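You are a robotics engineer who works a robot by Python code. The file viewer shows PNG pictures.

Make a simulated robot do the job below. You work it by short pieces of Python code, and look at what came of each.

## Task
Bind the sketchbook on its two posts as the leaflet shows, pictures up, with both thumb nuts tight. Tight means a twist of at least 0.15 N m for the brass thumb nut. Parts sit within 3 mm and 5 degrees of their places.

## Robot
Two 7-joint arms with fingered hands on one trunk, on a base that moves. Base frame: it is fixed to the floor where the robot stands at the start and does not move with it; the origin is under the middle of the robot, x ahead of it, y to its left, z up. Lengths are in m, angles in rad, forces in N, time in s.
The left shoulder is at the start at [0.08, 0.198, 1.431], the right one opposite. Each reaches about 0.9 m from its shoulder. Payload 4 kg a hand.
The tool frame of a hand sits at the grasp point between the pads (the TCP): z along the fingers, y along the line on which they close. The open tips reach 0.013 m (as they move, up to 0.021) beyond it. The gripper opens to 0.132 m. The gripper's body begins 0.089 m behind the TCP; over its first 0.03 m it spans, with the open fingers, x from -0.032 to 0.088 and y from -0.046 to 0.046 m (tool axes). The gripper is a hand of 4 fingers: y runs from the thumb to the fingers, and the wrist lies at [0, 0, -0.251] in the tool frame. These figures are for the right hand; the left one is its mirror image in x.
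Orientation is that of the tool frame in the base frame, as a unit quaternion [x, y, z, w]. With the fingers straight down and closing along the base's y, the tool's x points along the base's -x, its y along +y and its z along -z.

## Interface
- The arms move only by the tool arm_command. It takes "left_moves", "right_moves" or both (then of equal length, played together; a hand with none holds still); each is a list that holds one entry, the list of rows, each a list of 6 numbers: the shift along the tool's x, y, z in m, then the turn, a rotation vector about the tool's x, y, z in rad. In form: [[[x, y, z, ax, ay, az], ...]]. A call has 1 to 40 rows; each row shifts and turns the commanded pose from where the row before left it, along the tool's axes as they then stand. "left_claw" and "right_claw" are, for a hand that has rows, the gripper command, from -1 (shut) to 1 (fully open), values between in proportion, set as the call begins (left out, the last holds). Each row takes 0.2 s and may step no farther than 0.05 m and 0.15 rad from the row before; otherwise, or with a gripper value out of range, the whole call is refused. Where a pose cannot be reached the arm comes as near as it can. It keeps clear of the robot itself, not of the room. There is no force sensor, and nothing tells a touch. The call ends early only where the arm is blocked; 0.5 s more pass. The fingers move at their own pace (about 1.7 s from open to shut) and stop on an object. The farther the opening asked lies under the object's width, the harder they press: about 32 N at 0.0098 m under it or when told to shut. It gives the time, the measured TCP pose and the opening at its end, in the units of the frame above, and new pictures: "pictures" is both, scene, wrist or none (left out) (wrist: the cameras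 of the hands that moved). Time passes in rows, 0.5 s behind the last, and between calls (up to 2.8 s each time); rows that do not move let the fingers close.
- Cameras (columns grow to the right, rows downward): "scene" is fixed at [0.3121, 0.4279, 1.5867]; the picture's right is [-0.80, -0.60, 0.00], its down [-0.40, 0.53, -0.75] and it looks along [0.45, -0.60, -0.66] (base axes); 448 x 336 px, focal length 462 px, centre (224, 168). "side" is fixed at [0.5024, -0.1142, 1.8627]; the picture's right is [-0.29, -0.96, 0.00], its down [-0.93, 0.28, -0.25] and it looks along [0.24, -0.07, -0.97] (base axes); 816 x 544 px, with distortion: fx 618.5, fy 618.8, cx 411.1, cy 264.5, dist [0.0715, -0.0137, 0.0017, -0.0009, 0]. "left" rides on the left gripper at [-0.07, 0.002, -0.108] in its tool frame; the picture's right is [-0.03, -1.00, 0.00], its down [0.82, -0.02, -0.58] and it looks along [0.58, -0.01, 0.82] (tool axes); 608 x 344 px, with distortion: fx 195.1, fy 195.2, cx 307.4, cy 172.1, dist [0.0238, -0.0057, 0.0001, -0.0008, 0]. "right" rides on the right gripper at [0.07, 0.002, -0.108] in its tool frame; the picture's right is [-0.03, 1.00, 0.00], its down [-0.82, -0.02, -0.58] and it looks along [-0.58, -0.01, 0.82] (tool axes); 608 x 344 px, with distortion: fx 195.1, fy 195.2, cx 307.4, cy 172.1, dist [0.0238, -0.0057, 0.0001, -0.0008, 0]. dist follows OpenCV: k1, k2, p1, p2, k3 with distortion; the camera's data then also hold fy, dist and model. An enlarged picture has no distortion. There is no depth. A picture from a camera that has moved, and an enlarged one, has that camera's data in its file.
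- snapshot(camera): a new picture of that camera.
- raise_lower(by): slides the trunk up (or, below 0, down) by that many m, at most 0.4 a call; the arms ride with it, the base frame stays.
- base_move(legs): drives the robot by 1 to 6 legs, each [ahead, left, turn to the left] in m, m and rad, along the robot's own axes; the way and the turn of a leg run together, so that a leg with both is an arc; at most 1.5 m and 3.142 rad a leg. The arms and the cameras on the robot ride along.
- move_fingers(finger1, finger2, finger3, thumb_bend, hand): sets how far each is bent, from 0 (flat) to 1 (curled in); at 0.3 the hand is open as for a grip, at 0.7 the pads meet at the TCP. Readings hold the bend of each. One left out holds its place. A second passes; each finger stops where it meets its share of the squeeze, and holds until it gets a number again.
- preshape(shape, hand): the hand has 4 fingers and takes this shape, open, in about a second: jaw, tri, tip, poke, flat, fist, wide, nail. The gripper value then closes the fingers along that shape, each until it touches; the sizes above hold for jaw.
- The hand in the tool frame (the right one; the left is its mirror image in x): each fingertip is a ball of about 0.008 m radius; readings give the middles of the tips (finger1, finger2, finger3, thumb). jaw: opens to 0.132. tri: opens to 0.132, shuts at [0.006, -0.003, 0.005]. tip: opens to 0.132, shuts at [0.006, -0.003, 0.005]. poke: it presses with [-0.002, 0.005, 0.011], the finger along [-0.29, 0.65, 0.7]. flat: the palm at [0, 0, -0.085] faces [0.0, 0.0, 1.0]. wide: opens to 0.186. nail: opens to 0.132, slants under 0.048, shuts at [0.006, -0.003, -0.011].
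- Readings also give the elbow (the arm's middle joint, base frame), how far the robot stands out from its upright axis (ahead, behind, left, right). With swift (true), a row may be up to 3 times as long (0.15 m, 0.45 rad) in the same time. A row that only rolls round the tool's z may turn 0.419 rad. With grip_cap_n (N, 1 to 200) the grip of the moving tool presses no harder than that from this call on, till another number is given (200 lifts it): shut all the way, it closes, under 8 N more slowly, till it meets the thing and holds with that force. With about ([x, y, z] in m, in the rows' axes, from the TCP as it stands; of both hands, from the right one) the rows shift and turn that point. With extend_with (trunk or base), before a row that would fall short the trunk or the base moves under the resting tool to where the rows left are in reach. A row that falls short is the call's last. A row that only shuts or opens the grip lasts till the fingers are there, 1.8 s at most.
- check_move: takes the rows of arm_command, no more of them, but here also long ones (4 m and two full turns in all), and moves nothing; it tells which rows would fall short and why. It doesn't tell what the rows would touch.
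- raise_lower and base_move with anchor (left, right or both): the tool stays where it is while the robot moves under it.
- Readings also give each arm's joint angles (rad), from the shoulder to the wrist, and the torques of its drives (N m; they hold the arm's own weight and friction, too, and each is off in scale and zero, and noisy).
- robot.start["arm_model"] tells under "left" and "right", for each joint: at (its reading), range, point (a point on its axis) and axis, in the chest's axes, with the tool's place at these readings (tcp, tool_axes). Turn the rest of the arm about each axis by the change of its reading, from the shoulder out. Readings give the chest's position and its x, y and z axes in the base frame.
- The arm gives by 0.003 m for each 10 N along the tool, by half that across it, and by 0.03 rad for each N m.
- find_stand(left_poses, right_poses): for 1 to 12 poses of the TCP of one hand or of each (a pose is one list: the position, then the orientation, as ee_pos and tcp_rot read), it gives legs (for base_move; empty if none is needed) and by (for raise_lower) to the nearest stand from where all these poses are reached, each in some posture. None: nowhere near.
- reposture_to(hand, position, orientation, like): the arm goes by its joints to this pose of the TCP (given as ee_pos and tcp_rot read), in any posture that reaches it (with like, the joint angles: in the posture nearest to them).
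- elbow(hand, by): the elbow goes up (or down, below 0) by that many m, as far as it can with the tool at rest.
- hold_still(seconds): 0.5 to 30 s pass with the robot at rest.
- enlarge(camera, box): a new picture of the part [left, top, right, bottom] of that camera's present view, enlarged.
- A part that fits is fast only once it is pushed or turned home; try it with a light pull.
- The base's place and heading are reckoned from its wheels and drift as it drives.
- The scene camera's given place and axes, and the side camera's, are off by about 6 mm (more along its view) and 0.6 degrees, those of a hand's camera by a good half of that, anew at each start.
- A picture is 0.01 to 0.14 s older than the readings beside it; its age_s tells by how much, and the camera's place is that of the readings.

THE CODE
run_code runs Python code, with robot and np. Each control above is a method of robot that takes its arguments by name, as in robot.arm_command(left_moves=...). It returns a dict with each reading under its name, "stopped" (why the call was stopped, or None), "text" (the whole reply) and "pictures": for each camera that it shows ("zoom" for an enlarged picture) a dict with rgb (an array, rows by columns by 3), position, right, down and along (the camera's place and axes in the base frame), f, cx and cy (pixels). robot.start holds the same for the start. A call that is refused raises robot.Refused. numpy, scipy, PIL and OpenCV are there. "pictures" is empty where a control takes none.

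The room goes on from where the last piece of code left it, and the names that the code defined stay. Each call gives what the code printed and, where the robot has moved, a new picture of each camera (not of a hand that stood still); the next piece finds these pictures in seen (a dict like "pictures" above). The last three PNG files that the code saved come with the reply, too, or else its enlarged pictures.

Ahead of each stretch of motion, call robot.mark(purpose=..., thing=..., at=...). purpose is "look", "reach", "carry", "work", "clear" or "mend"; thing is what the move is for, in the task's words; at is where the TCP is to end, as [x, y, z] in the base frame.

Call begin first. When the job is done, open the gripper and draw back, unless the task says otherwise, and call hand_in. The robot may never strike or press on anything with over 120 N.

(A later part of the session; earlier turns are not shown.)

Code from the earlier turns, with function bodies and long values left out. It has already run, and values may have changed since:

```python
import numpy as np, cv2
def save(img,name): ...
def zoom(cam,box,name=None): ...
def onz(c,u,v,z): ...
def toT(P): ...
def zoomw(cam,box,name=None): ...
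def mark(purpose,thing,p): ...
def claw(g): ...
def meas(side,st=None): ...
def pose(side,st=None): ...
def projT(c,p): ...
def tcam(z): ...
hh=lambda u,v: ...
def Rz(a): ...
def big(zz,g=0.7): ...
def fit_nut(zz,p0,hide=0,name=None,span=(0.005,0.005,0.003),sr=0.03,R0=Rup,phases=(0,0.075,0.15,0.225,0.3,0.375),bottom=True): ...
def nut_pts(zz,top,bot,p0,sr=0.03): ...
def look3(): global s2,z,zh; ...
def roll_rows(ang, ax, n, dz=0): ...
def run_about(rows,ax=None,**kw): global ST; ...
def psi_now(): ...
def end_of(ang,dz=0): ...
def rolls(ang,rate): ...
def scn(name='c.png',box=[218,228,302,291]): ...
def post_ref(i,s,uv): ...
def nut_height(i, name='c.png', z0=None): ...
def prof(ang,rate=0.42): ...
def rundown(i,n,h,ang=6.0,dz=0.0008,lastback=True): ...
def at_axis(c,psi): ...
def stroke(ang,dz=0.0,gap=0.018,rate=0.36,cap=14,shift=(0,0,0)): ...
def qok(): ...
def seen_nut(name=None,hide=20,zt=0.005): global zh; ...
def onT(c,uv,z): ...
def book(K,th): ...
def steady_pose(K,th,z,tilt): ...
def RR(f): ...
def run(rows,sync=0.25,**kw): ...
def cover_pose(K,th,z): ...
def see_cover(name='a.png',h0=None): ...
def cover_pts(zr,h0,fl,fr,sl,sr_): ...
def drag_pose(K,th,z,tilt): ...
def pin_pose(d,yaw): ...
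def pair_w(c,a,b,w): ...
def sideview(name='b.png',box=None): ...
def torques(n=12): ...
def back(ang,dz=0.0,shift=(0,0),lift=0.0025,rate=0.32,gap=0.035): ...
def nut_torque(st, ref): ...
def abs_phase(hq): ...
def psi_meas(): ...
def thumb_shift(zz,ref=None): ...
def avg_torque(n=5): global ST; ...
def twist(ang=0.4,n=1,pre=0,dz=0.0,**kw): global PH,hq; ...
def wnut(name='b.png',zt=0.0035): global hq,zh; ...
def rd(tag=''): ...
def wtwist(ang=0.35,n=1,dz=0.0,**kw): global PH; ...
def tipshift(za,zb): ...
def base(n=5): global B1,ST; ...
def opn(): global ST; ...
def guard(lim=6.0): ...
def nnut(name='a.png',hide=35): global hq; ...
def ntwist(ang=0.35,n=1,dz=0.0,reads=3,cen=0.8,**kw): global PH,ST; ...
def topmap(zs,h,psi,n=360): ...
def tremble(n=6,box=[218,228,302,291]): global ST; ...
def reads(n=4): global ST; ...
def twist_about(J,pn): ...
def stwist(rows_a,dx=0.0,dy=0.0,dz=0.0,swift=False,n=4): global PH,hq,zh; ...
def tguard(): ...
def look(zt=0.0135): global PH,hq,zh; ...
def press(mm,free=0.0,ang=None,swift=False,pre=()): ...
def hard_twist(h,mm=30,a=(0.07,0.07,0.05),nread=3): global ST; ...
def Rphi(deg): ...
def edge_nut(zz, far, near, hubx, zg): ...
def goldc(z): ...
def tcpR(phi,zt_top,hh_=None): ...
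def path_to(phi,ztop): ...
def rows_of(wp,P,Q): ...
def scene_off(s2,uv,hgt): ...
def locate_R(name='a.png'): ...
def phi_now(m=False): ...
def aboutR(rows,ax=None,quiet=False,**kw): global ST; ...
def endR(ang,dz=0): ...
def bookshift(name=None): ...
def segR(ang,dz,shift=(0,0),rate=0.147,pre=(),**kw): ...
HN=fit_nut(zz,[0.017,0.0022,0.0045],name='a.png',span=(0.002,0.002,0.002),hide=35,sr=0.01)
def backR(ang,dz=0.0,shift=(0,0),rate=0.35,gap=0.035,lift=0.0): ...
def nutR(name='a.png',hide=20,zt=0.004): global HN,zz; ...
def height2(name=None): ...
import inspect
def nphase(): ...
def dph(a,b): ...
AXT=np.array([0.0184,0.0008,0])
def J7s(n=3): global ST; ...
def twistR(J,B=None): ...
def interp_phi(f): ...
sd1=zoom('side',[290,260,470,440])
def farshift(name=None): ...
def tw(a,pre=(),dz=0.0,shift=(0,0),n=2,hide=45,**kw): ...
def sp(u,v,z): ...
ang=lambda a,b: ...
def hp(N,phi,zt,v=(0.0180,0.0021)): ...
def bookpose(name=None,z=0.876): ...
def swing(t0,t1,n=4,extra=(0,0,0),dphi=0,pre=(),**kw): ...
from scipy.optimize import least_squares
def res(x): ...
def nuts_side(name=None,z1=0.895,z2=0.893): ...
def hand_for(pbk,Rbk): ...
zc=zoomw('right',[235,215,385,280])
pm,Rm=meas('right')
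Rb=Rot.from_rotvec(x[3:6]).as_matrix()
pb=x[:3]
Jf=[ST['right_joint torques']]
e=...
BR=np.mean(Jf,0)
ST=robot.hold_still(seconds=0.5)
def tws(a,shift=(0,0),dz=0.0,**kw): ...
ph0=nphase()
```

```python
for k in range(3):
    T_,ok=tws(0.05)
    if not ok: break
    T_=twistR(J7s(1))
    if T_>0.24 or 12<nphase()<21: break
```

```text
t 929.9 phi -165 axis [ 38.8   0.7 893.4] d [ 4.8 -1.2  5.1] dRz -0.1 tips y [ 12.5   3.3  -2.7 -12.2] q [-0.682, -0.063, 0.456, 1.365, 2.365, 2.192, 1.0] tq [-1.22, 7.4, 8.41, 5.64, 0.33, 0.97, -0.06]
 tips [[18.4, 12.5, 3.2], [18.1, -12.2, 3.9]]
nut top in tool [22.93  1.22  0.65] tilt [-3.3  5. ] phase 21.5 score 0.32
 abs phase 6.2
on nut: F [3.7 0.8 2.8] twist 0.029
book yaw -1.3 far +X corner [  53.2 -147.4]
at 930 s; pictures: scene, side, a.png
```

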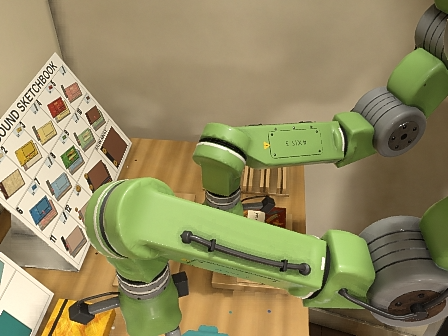

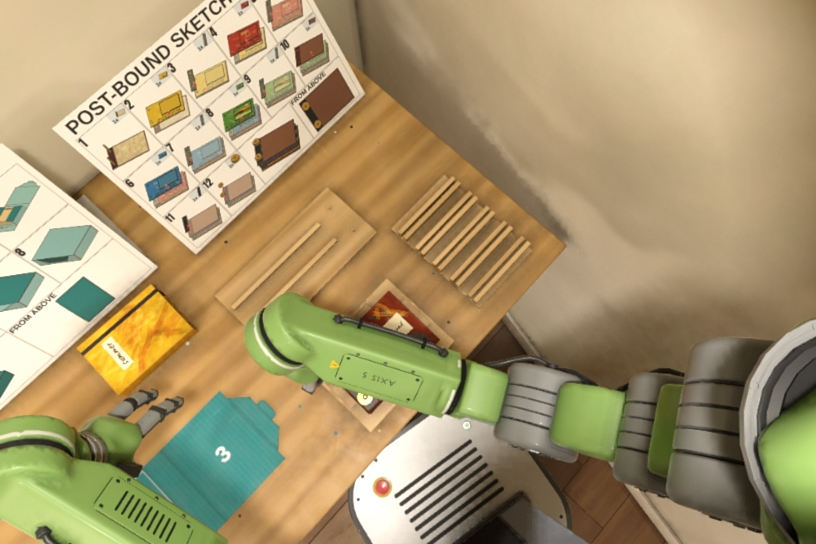

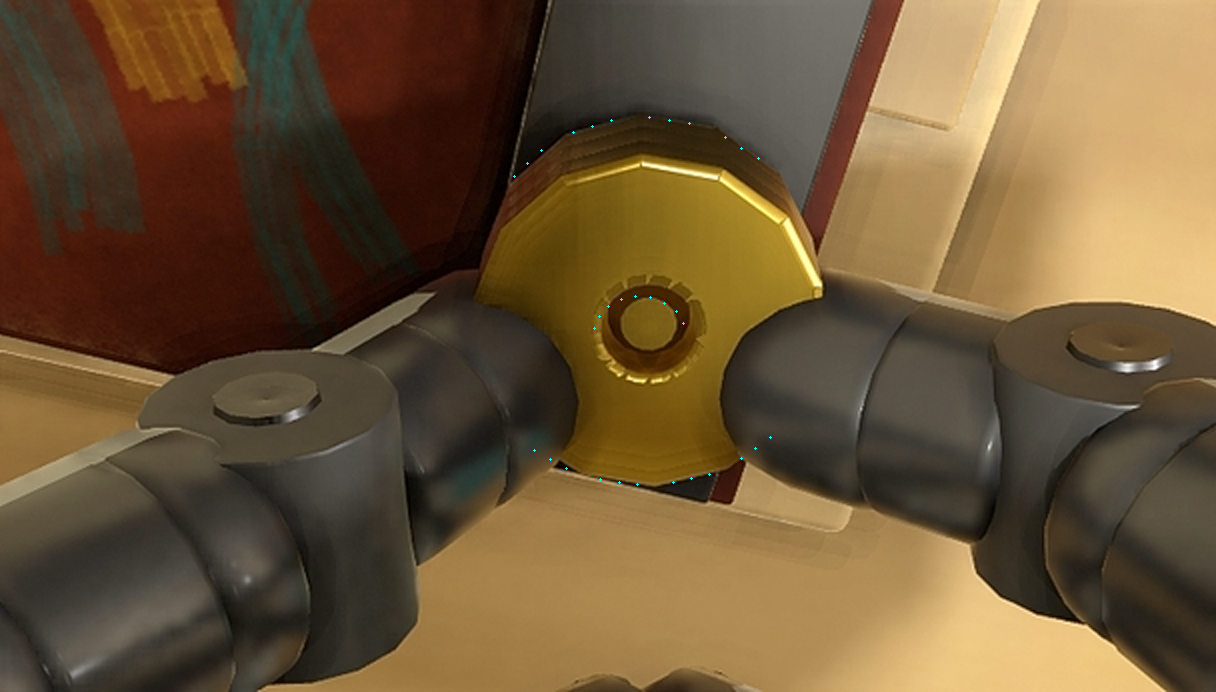

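```python
mark('clear','brass thumb nut',pose('right')[0])
aboutR([[0.]*6],ax=AXT,right_claw=claw(0.036))
nutR('a.png',zt=0.001);print('nut 1 abs phase %.1f'%((nphase()-phi_now(True))%(360/14)));bookpose(None,0.8745)
def other_nut(sign,name='b.png'):
    pm,Rm=meas('right');g=HN[0]+Rm.T@np.array([sign*0.0721,-sign*0.002,0])
    full=robot.snapshot(camera='right')['pictures']['right'];full['cam']='right';u=projT(tcam(full),g)
    y0=max(0,int(u[1]-38));z1=zoomw('right',[int(u[0]-50),y0,int(u[0]+50),y0+76]);n_=fit_nut(z1,g,name=name,span=(0.004,0.004,0.003),sr=0.01)
    ph=np.degrees(np.arctan2(n_[1][1,0],n_[1][0,0]));d=Rm@(n_[0]-HN[0])*sign;yaw=np.degrees(np.arctan2(d[1],d[0]))
    print('book yaw %.1f; phase on the book: this nut %.1f, other nut %.1f; dz %.2f'%(yaw,(nphase()-phi_now(True)+yaw)%(360/14),(ph-phi_now(True)+yaw)%(360/14),d[2]*1000*sign));return n_
other_nut(-1)
```

```text
t 931.4 phi -165 axis [ 35.9   0.3 891.8] d [ 1.9 -1.7  3.5] dRz -0.3 tips y [ 26.4  25.4 -24.6 -26.1] q [-0.682, -0.066, 0.454, 1.368, 2.368, 2.19, 1.004] tq [-0.49, 9.99, 10.74, 7.41, -0.1, 0.26, -0.11]
nut top in tool [20.68  1.17  0.2 ] tilt [-0.2 -0.6] phase 24.2 score 0.75
nut 1 abs phase 9.3
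book yaw -1.3 far +X corner [  53.2 -147.4]
nut top in tool [89.27 18.98  5.08] tilt [-0.1 -0.2] phase 4.0 score 0.23
book yaw 0.4; phase on the book: this nut 9.7, other nut 15.2; dz -4.84
at 931 s; pictures: scene, right, side, a.png, b.png
```

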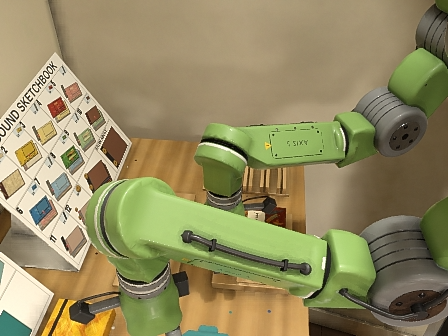

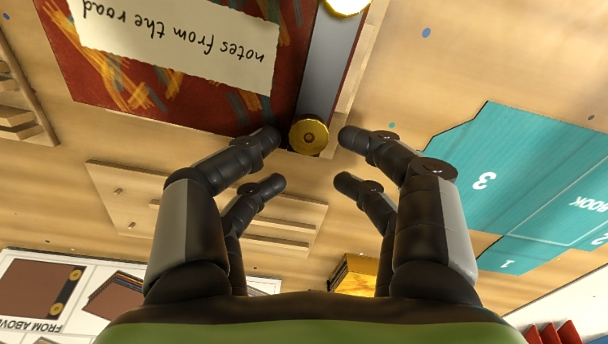

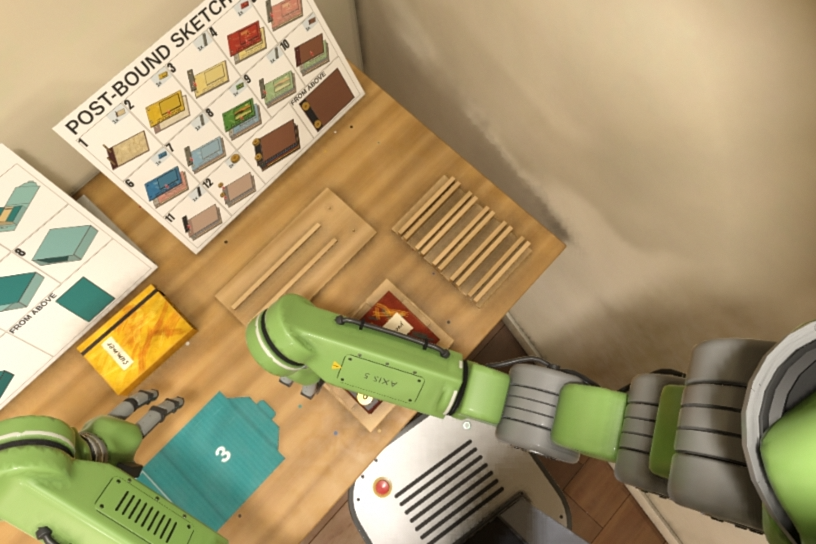

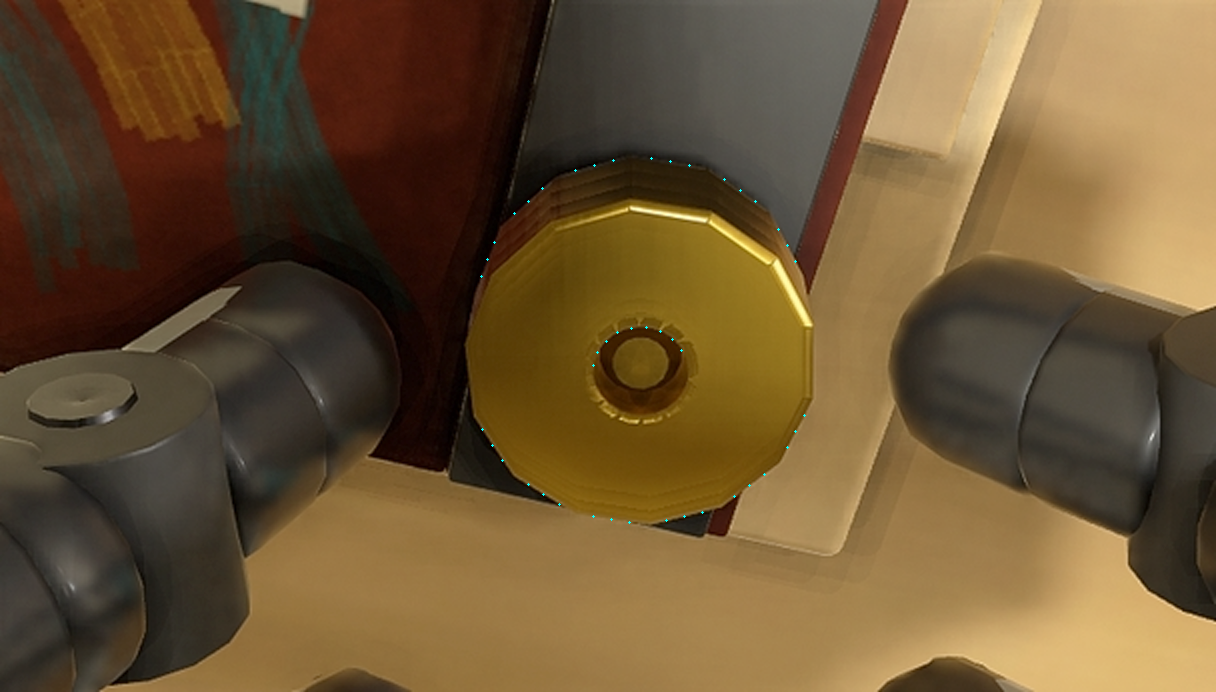

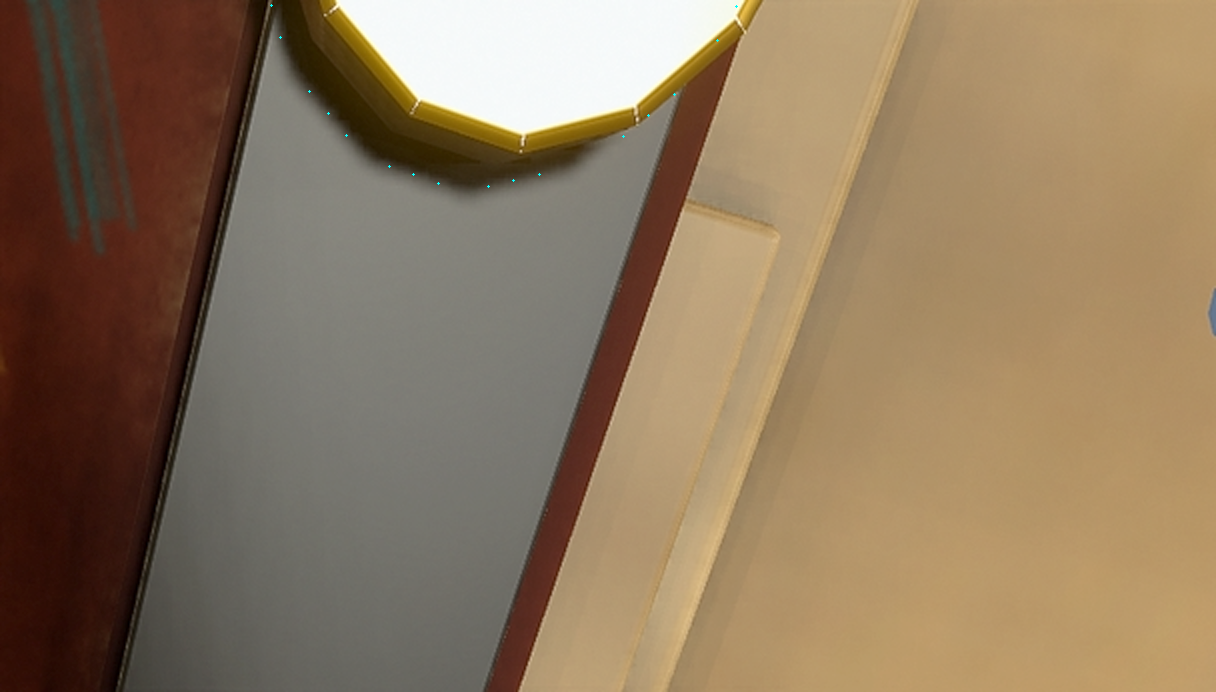

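```python
def crop(z,cx,cy,w=60,h=45,k=10):
    im=z['rgb'][int(cy-h/2):int(cy+h/2),int(cx-w/2):int(cx+w/2)]
    return cv2.resize(im,None,fx=k,fy=k,interpolation=cv2.INTER_CUBIC)
A=crop(zc,115,171);B=crop(zc,474,207)
g=lambda a:(255*(a/255.)**0.7).astype(np.uint8)
save(np.hstack([g(A),g(B)]),'a.png')
full=robot.snapshot(camera='right')['pictures']['right'];full['cam']='right';u=projT(tcam(full),HN[0]);print(u)
zh=zoomw('right',[int(u[0]-30),int(u[1]-17),int(u[0]+30),int(u[1]+17)]);save(big(zh,0.8),'b.png')
```

```text
[308.6638 137.9875]
at 931 s; pictures: a.png, b.png
```

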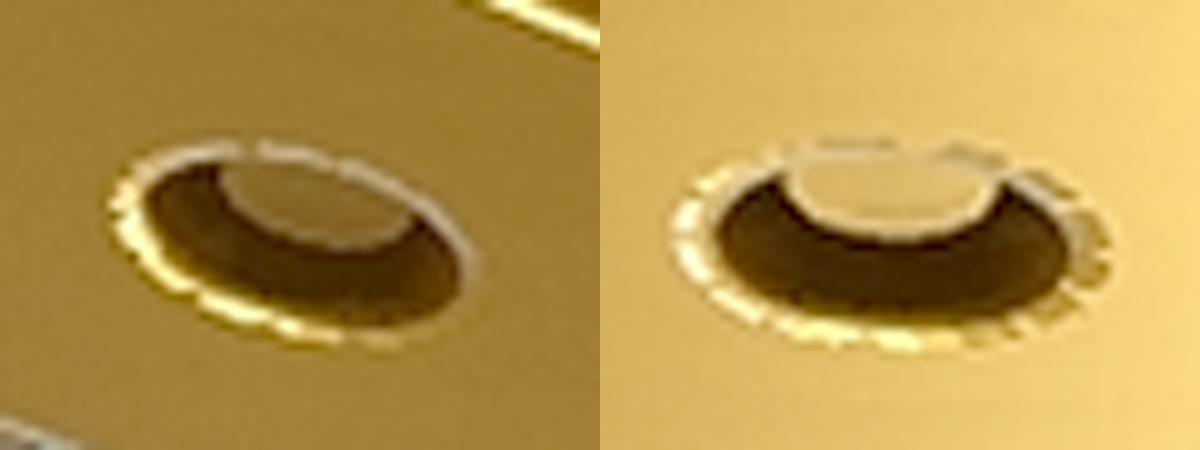

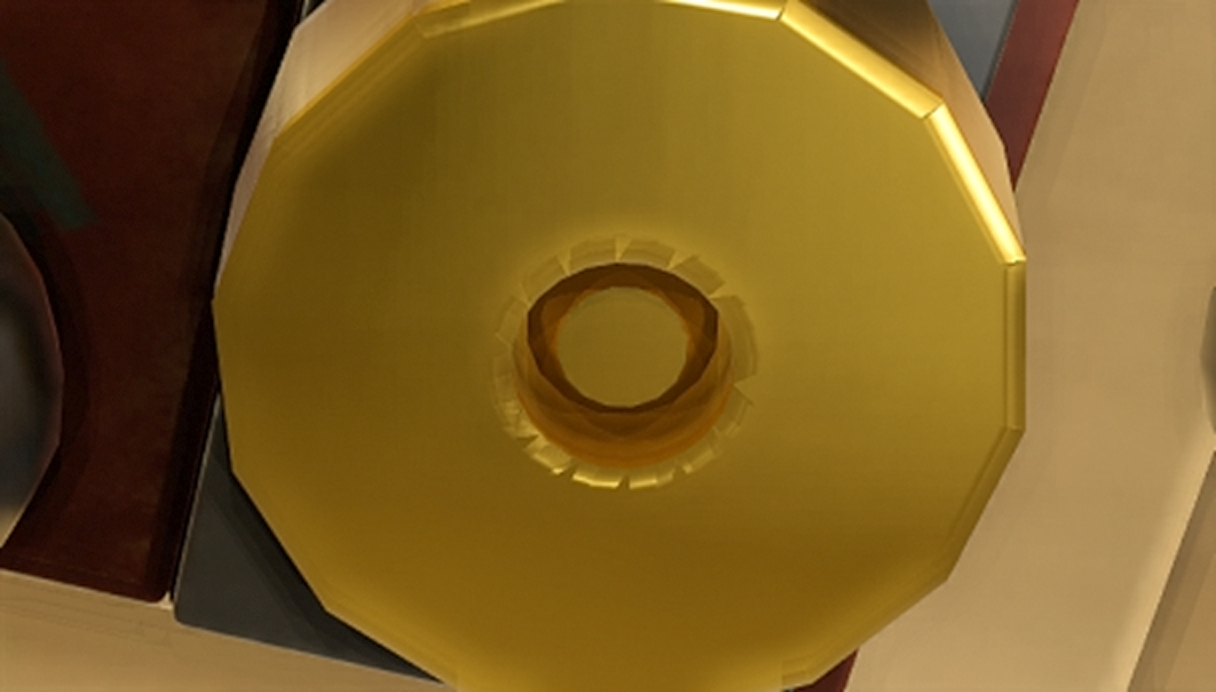

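```python
pm_,Rm_=meas('right');g=HN[0]+Rm_.T@np.array([-0.0721,0.0,0])
u=projT(tcam(full),g);y0=0;z1=zoomw('right',[int(u[0]-50),y0,int(u[0]+50),y0+76]);save(big(z1,1.0),'b.png');print(u)
c1=tcam(z1)
V=np.array([onT(c1,np.array([(a+.5)/2-.5,(b+.5)/2-.5]),0.0005) for a,b in [(330,10),(414,107),(522,145),(637,118),(741,26)]]) if False else None
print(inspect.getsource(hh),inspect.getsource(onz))
s6=zoom('side',[352,385,382,405]);save(big(s6,1.5),'c.png')
```

```text
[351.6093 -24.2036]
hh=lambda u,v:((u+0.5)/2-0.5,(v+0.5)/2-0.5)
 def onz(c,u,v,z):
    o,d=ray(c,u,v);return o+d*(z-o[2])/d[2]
at 931 s; pictures: b.png, c.png
```

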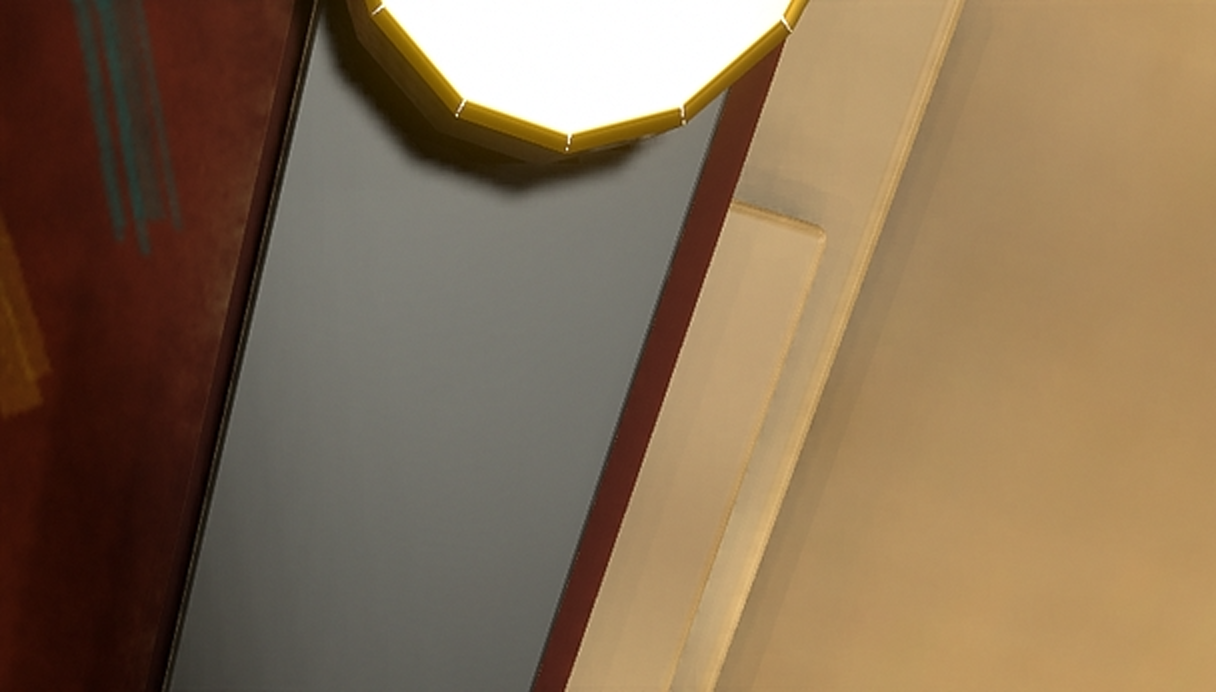

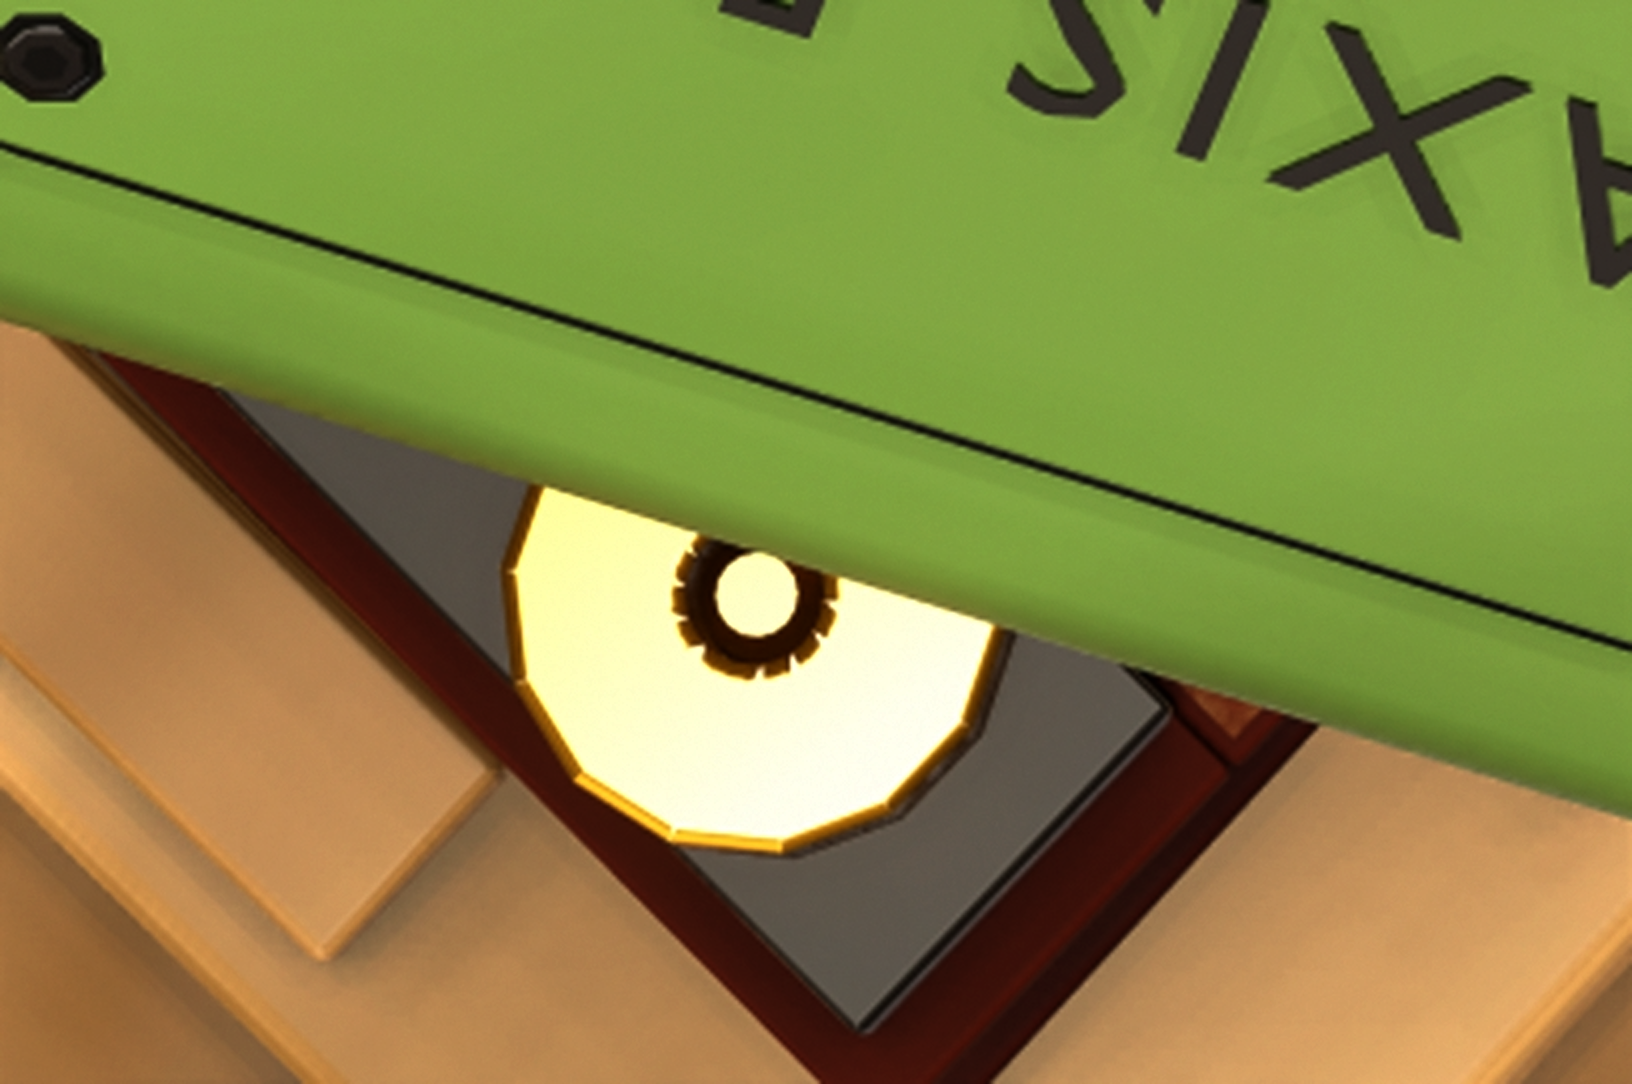

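```python
def relphase(z,verts,cen,edge,zt=0.8918,zs=0.8798):
    P=np.array([toT(onz(z,*hh(*v),zt))[:2] for v in verts]);c_=toT(onz(z,*hh(*cen),zt))[:2]
    f=least_squares(lambda x:np.linalg.norm(P-x[:2],axis=1)-x[2],[*c_,0.012],x_scale=0.001).x
    a,b=[toT(onz(z,*hh(*v),zs))[:2] for v in edge];yaw=np.degrees(np.arctan2(*(a-b)[::-1]))
    an=-np.degrees(np.arctan2(*(P-f[:2]).T[::-1]));m=np.degrees(np.angle(np.exp(1j*14*np.radians(an+yaw)).mean()))/14%(360/14)
    print('r %.2f yaw %.2f'%(f[2]*1000,yaw),((an+yaw)%(360/14)).round(1),'-> %.1f'%m)
relphase(s6,[(513,572),(523,682),(580,774),(673,828),(782,841),(886,803),(962,720)],(756,594),[(222,392),(859,1026)])
# the same from the stored grazing view (t=917), both nuts
import io,contextlib
for nm,xx in (('nut 1',0.036),('nut 2',-0.036)):
    p0=Rm.T@(pb+Rb@[xx,0,0.0172]-pm);R0=Rm.T@Rb
    with contextlib.redirect_stdout(io.StringIO()) as f_: p_,R_=fit_nut(zc,p0,span=(0.002,0.002,0.002),sr=0.01,R0=R0)
    Rr=R0.T@R_;print(nm,f_.getvalue().strip(),'on the book %.1f'%((-np.degrees(np.arctan2(Rr[1,0],Rr[0,0])))%(360/14)))
save(crop(sd1,357,408,70,50,14),'a.png')
```

```text
r 11.96 yaw -0.80 [12.8 12.9 13.3 13.5 13.1 12.9 12.6] -> 13.0
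nut 1 nut top in tool [-71.56 -38.61 -12.1 ] tilt [-7.1  5.6] phase 18.0 score 0.69 on the book 4.3
nut 2 nut top in tool [-71.6   33.09 -21.13] tilt [-6.6  4.7] phase 2.6 score 0.76 on the book 14.5
at 931 s; pictures: a.png
```

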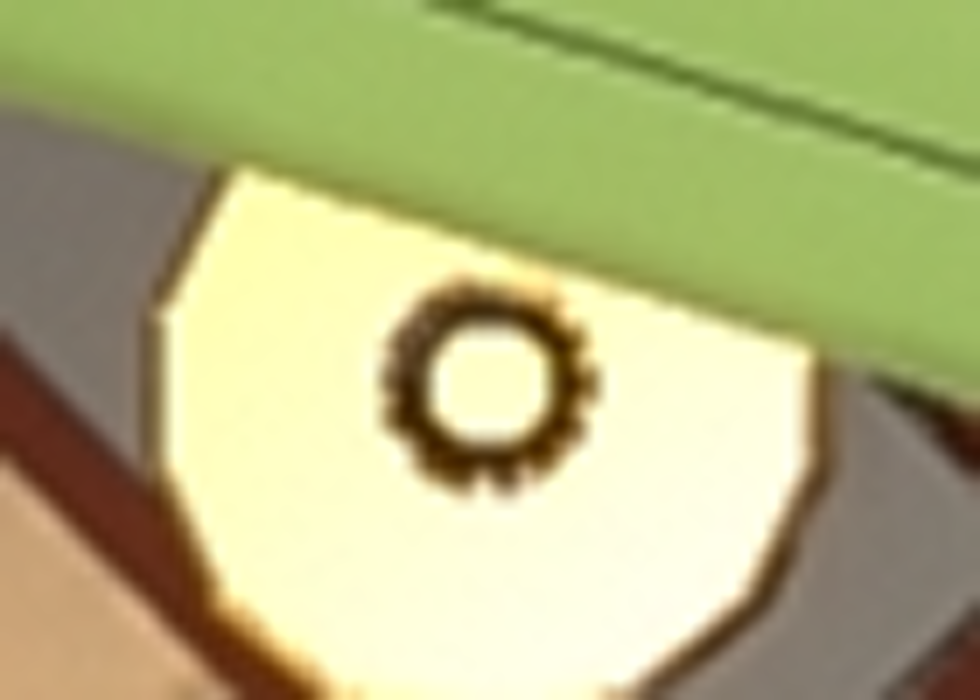

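```python
R=pose('right')[1];e=HN[0]-[0.0178,0.0022,0.0007]
mark('reach','brass thumb nut',pose('right')[0]+R@e)
aboutR([[*(e/2),0,0,-0.057],[*(Rz(0.057)@e/2),0,0,-0.057]],ax=AXT);Jf.append(ST['right_joint torques'])
nutR('a.png',zt=0.001);e=HN[0]-[0.0178,0.0022,0.0007];print('off',e*1000)
if abs(e[0])>0.0007:
    d_=np.array([e[0]*0.85,e[1]*0.5,0]);aboutR([[*d_,0,0,0]],ax=AXT);Jf.append(ST['right_joint torques'])
    nutR('a.png',zt=0.001);e=HN[0]-[0.0178,0.0022,0.0007];print('off',e*1000)
if abs(e[0])<0.0007 and abs(e[1])<0.0012 and abs(e[2])<0.001:
    mark('work','brass thumb nut',pose('right')[0])
    aboutR([[0.]*6]*2,ax=AXT,right_claw=claw(0.0172),grip_cap_n=20)
    print((np.array(ST['right_fingertips'])*1000).round(1).tolist())
    nutR('b.png',hide=35,zt=0.001)
```

```text
t 932.1 phi -158 axis [ 33.5  -1.1 891.5] d [ 2.  -1.4  2.6] dRz -0.5 tips y [ 26.4  25.4 -24.6 -26.1] q [-0.688, -0.08, 0.468, 1.368, 2.367, 2.192, 0.897] tq [-0.55, 10.35, 10.77, 6.62, 0.08, 0.1, -0.17]
nut top in tool [17.32  2.04  0.27] tilt [-0.4 -0.5] phase 4.2 score 0.79
off [-0.4823 -0.1616 -0.4264]
t 933.4 phi -158 axis [ 33.4  -1.2 891.1] d [ 2.  -1.5  2.2] dRz -0.5 tips y [ 17.6   5.5  -6.1 -16.7] q [-0.688, -0.08, 0.468, 1.368, 2.367, 2.19, 0.899] tq [-0.19, 11.39, 11.32, 7.15, 0.0, 0.24, -0.12]
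[[18.6, 17.6, 4.6], [-17.9, 5.5, 0.0], [-18.0, -6.1, -0.4], [19.9, -16.7, 5.2]]
nut top in tool [16.21  1.53  0.3 ] tilt [-0.3 -0.6] phase 4.3 score 0.75
at 934 s; pictures: scene, right, side, a.png, b.png
```

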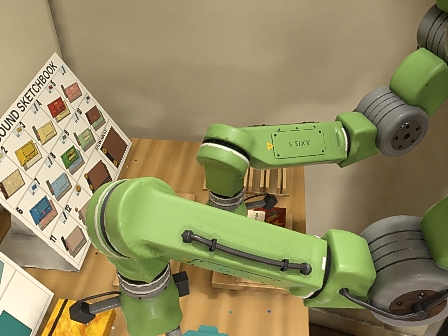

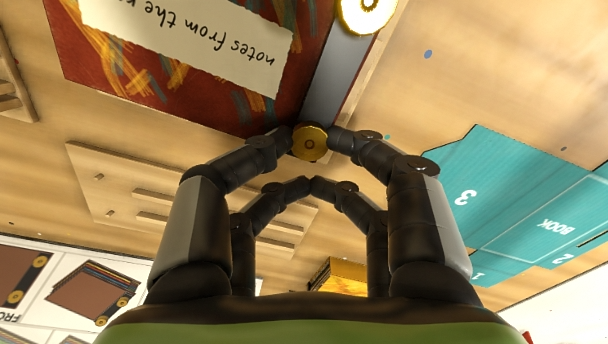

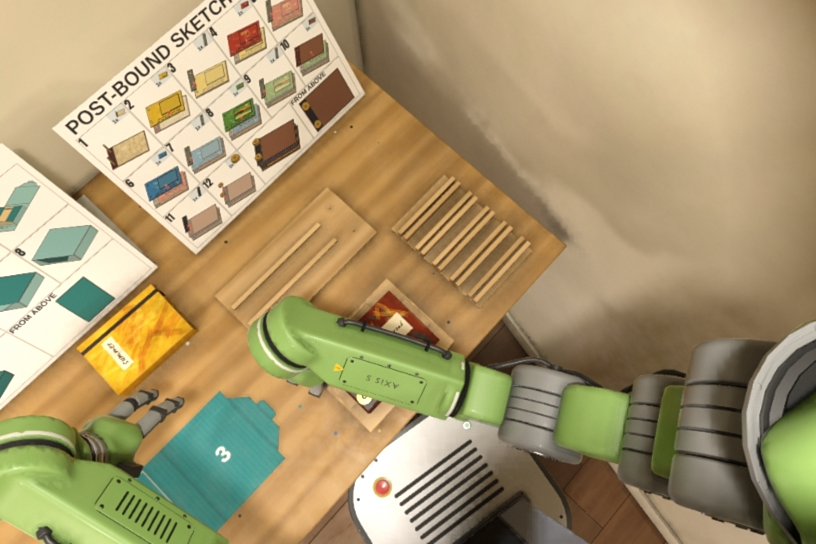

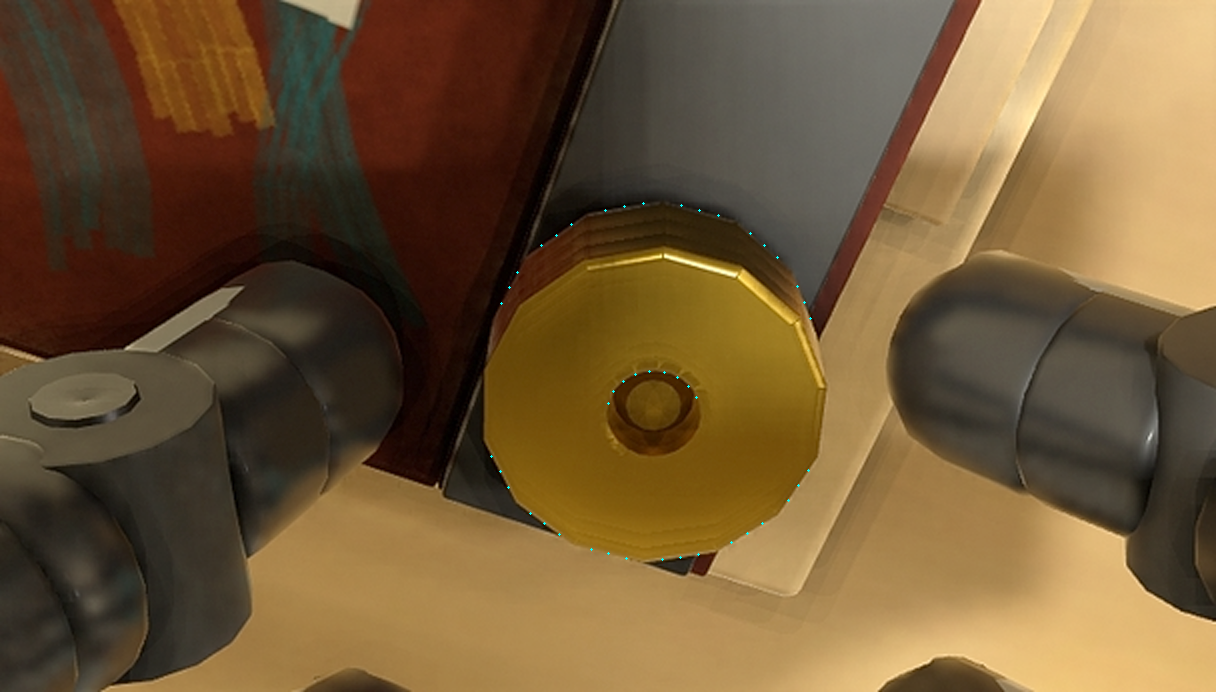

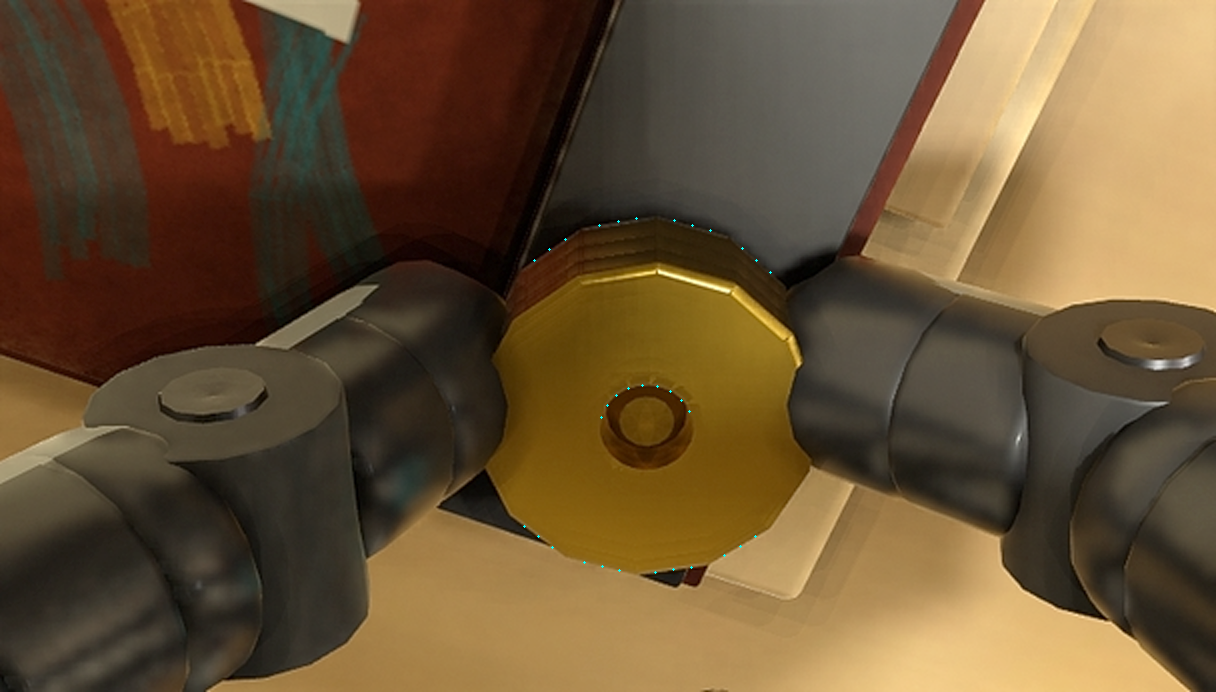

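```python
BR=np.mean(Jf,0);print(BR)
nutR(None,hide=35,zt=0.001)
def tws(a,shift=(0,0),dz=0.0,lim=0.0024,**kw):
    d_=pose('right')[1].T@np.array([shift[0],shift[1],-dz])
    mark('work','brass thumb nut',endR(a));aboutR([[*d_,0,0,a]],ax=AXT,**kw)
    f=np.array(ST['right_fingertips'])*1000;print(' tips',f[[0,3]].round(1).tolist())
    nutR('a.png',hide=35,zt=0.001);print(' abs phase %.1f'%((nphase()-phi_now(True))%(360/14)))
    T_=twistR(ST['right_joint torques']);y_,cn=bookpose(None,0.8745)
    ok=abs(HN[0][0]-0.0179)<lim and f[0,1]-f[3,1]>30.5 and np.linalg.norm(cn[:2]-[0.0545,-0.1468])<0.003
    return T_,ok
if abs(HN[0][0]-0.0179)<0.0022:
    T_,ok=tws(0.035,shift=(0.0022,0))
    if ok: T_,ok=tws(0.045,shift=(0.0010,0))
```

```text
[-0.115  10.49   11.0075  6.8325  0.005   0.1725 -0.135 ]
nut top in tool [16.18  1.52  0.35] tilt [-0.2 -0.7] phase 4.3 score 0.77
t 934.3 phi -160 axis [ 35.2  -1.8 892.8] d [ 1.5 -2.   3.9] dRz -0.2 tips y [ 17.3  13.2 -13.3 -14.9] q [-0.681, -0.073, 0.466, 1.363, 2.365, 2.196, 0.92] tq [0.25, 11.46, 11.24, 7.05, -0.31, -0.1, -0.09]
 tips [[18.3, 17.3, 5.1], [18.6, -14.9, 4.7]]
nut top in tool [15.73  2.21  1.9 ] tilt [-0.5 -0.5] phase 25.6 score 0.64
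 abs phase 5.9
on nut: F [-0.9 -1.1 -0.3] twist 0.064
book yaw -2.6 far +X corner [  52.8 -148.5]
t 935.2 phi -163 axis [ 35.   -1.3 894.2] d [ 0.3 -1.6  5.4] dRz -0.2 tips y [ 17.3  15.4 -15.2 -15.6] q [-0.681, -0.073, 0.463, 1.372, 2.365, 2.194, 0.963] tq [1.12, 11.04, 10.82, 6.94, -0.36, -0.09, -0.07]
 tips [[18.3, 17.3, 5.1], [18.6, -15.6, 5.9]]
nut top in tool [17.03  2.26  2.08] tilt [-0.3 -0.4] phase 21.5 score 0.75
 abs phase 4.4
on nut: F [-0.7 -1.4  0.2] twist 0.090
book yaw -2.6 far +X corner [  52.4 -148.1]
at 935 s; pictures: scene, right, side, a.png
```

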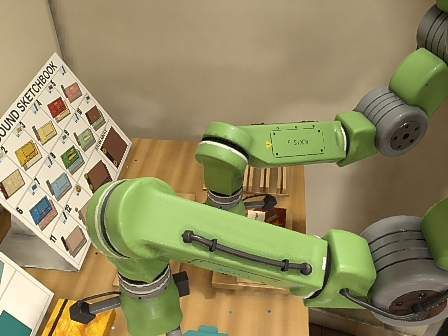

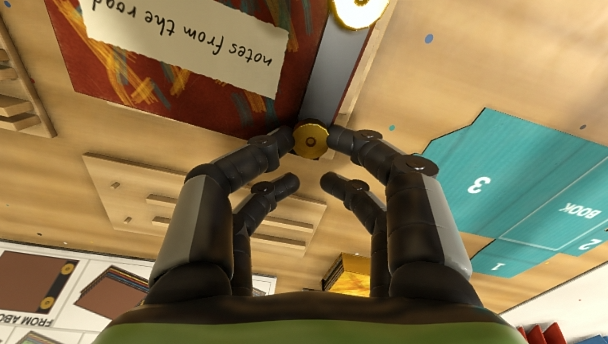

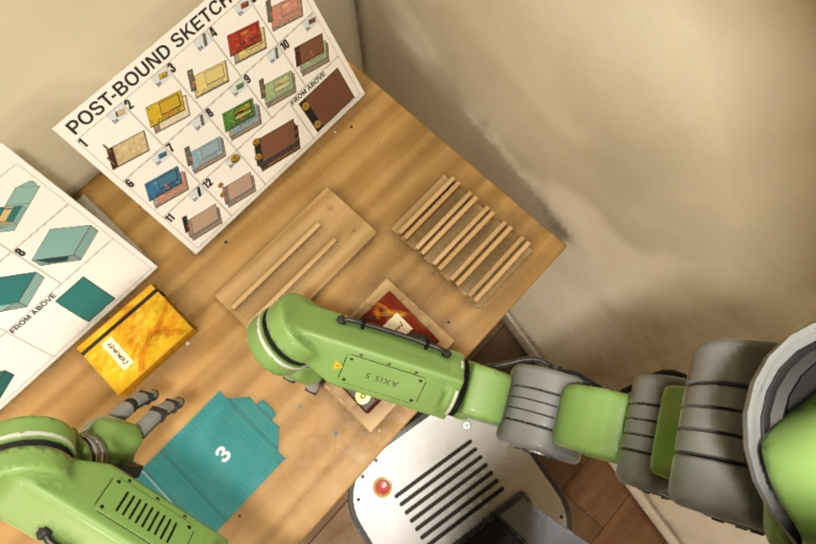

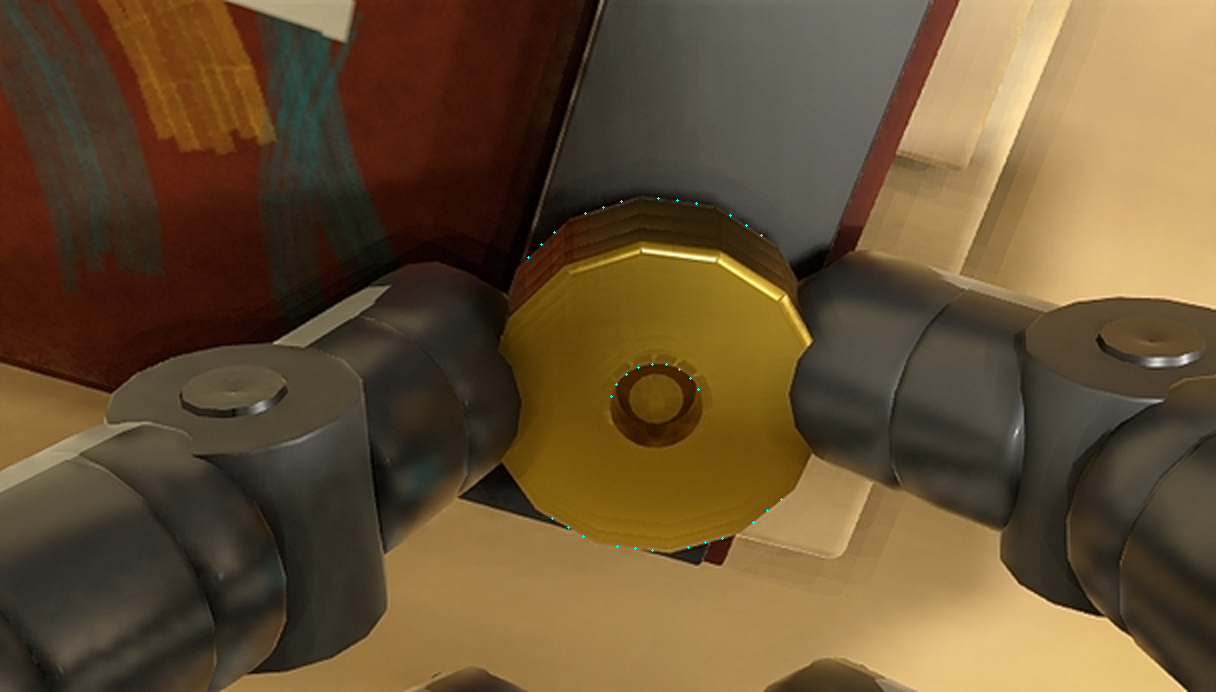

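```python
for k in range(4):
    T_,ok=tws(0.045,lim=0.0018)
    if not ok or T_>0.23 or 12<nphase()<17.8: break
```

```text
t 935.9 phi -165 axis [ 35.5  -1.3 894. ] d [ 0.8 -1.7  5.2] dRz -0.6 tips y [ 16.7  16.4 -15.9 -15.1] q [-0.677, -0.068, 0.457, 1.37, 2.361, 2.197, 1.007] tq [-0.27, 10.69, 10.48, 6.76, -0.06, 0.04, -0.09]
 tips [[18.0, 16.7, 6.4], [17.9, -15.1, 4.8]]
nut top in tool [17.85  2.18  1.5 ] tilt [-0.2 -0.5] phase 16.1 score 0.75
 abs phase 2.0
on nut: F [-0.7 -0.   1.3] twist 0.044
book yaw -2.8 far +X corner [  52.4 -148.1]
at 936 s; pictures: scene, side, a.png
```

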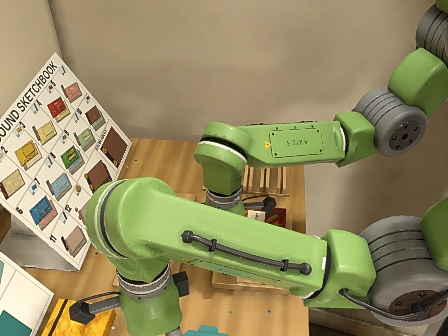

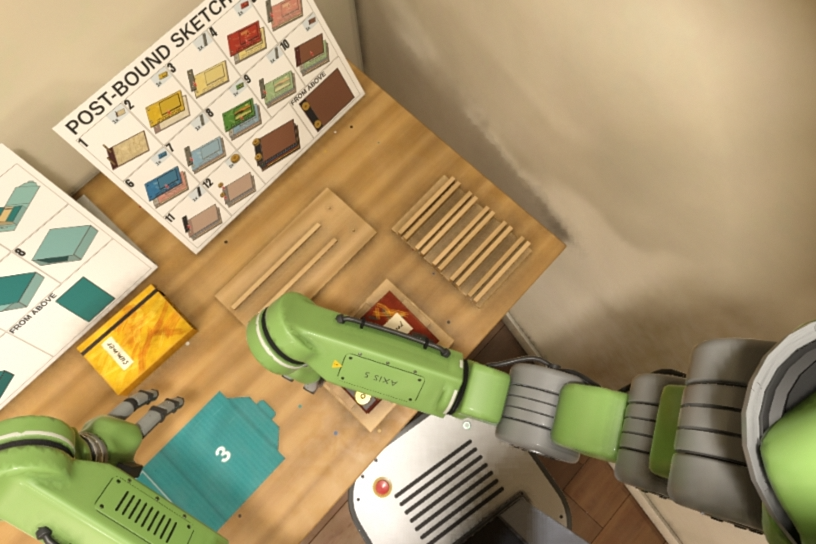

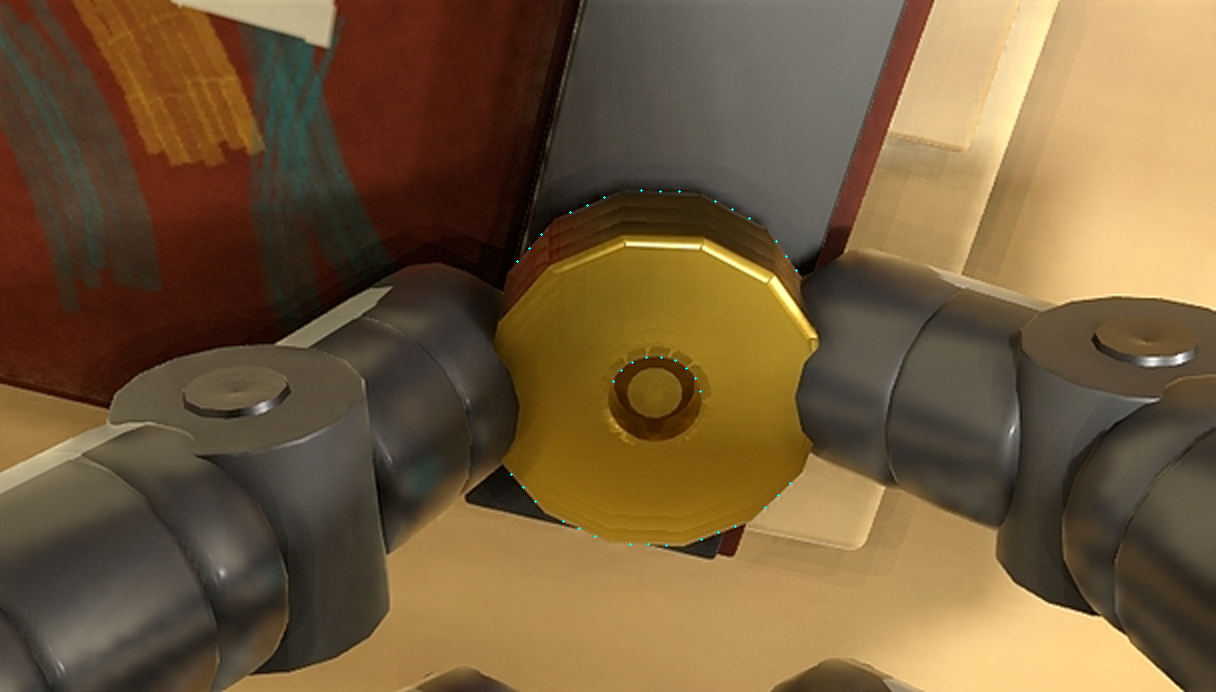

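```python
s6=zoom('side',[352,385,382,405]);save(big(s6,1.5),'c.png')
for i in range(3):
    nutR(None,hide=35,zt=0.001)
print({k:v for k,v in ST.items() if k.startswith('right')})
```

```text
nut top in tool [17.85  2.19  1.5 ] tilt [-0.2 -0.5] phase 16.2 score 0.76
nut top in tool [17.84  2.18  1.54] tilt [-0.2 -0.6] phase 16.2 score 0.75
nut top in tool [17.84  2.19  1.52] tilt [-0.2 -0.5] phase 16.0 score 0.75
{'right_ee_pos': [0.6396, -0.0105, 0.894], 'right_tcp_rot': [-0.378, 0.926, -0.004, 0.0], 'right_finger_gap': 0.0147, 'right_shape': 'jaw', 'right_bend': [0.64, 0.65, 0.65, 0.66], 'right_fingertips': [[0.018, 0.0167, 0.0064], [-0.0186, 0.0164, 0.0048], [-0.018, -0.0159, 0.0056], [0.0179, -0.0151, 0.0048]], 'right_joint angles': [-0.677, -0.068, 0.457, 1.37, 2.361, 2.197, 1.007], 'right_joint torques': [-0.27, 10.69, 10.48, 6.76, -0.06, 0.04, -0.09], 'right_elbow': [0.47, -0.2652, 1.1256], "right joints allow a turn about the tool's z of": [1.92, -4.189]}
at 936 s; pictures: c.png
```

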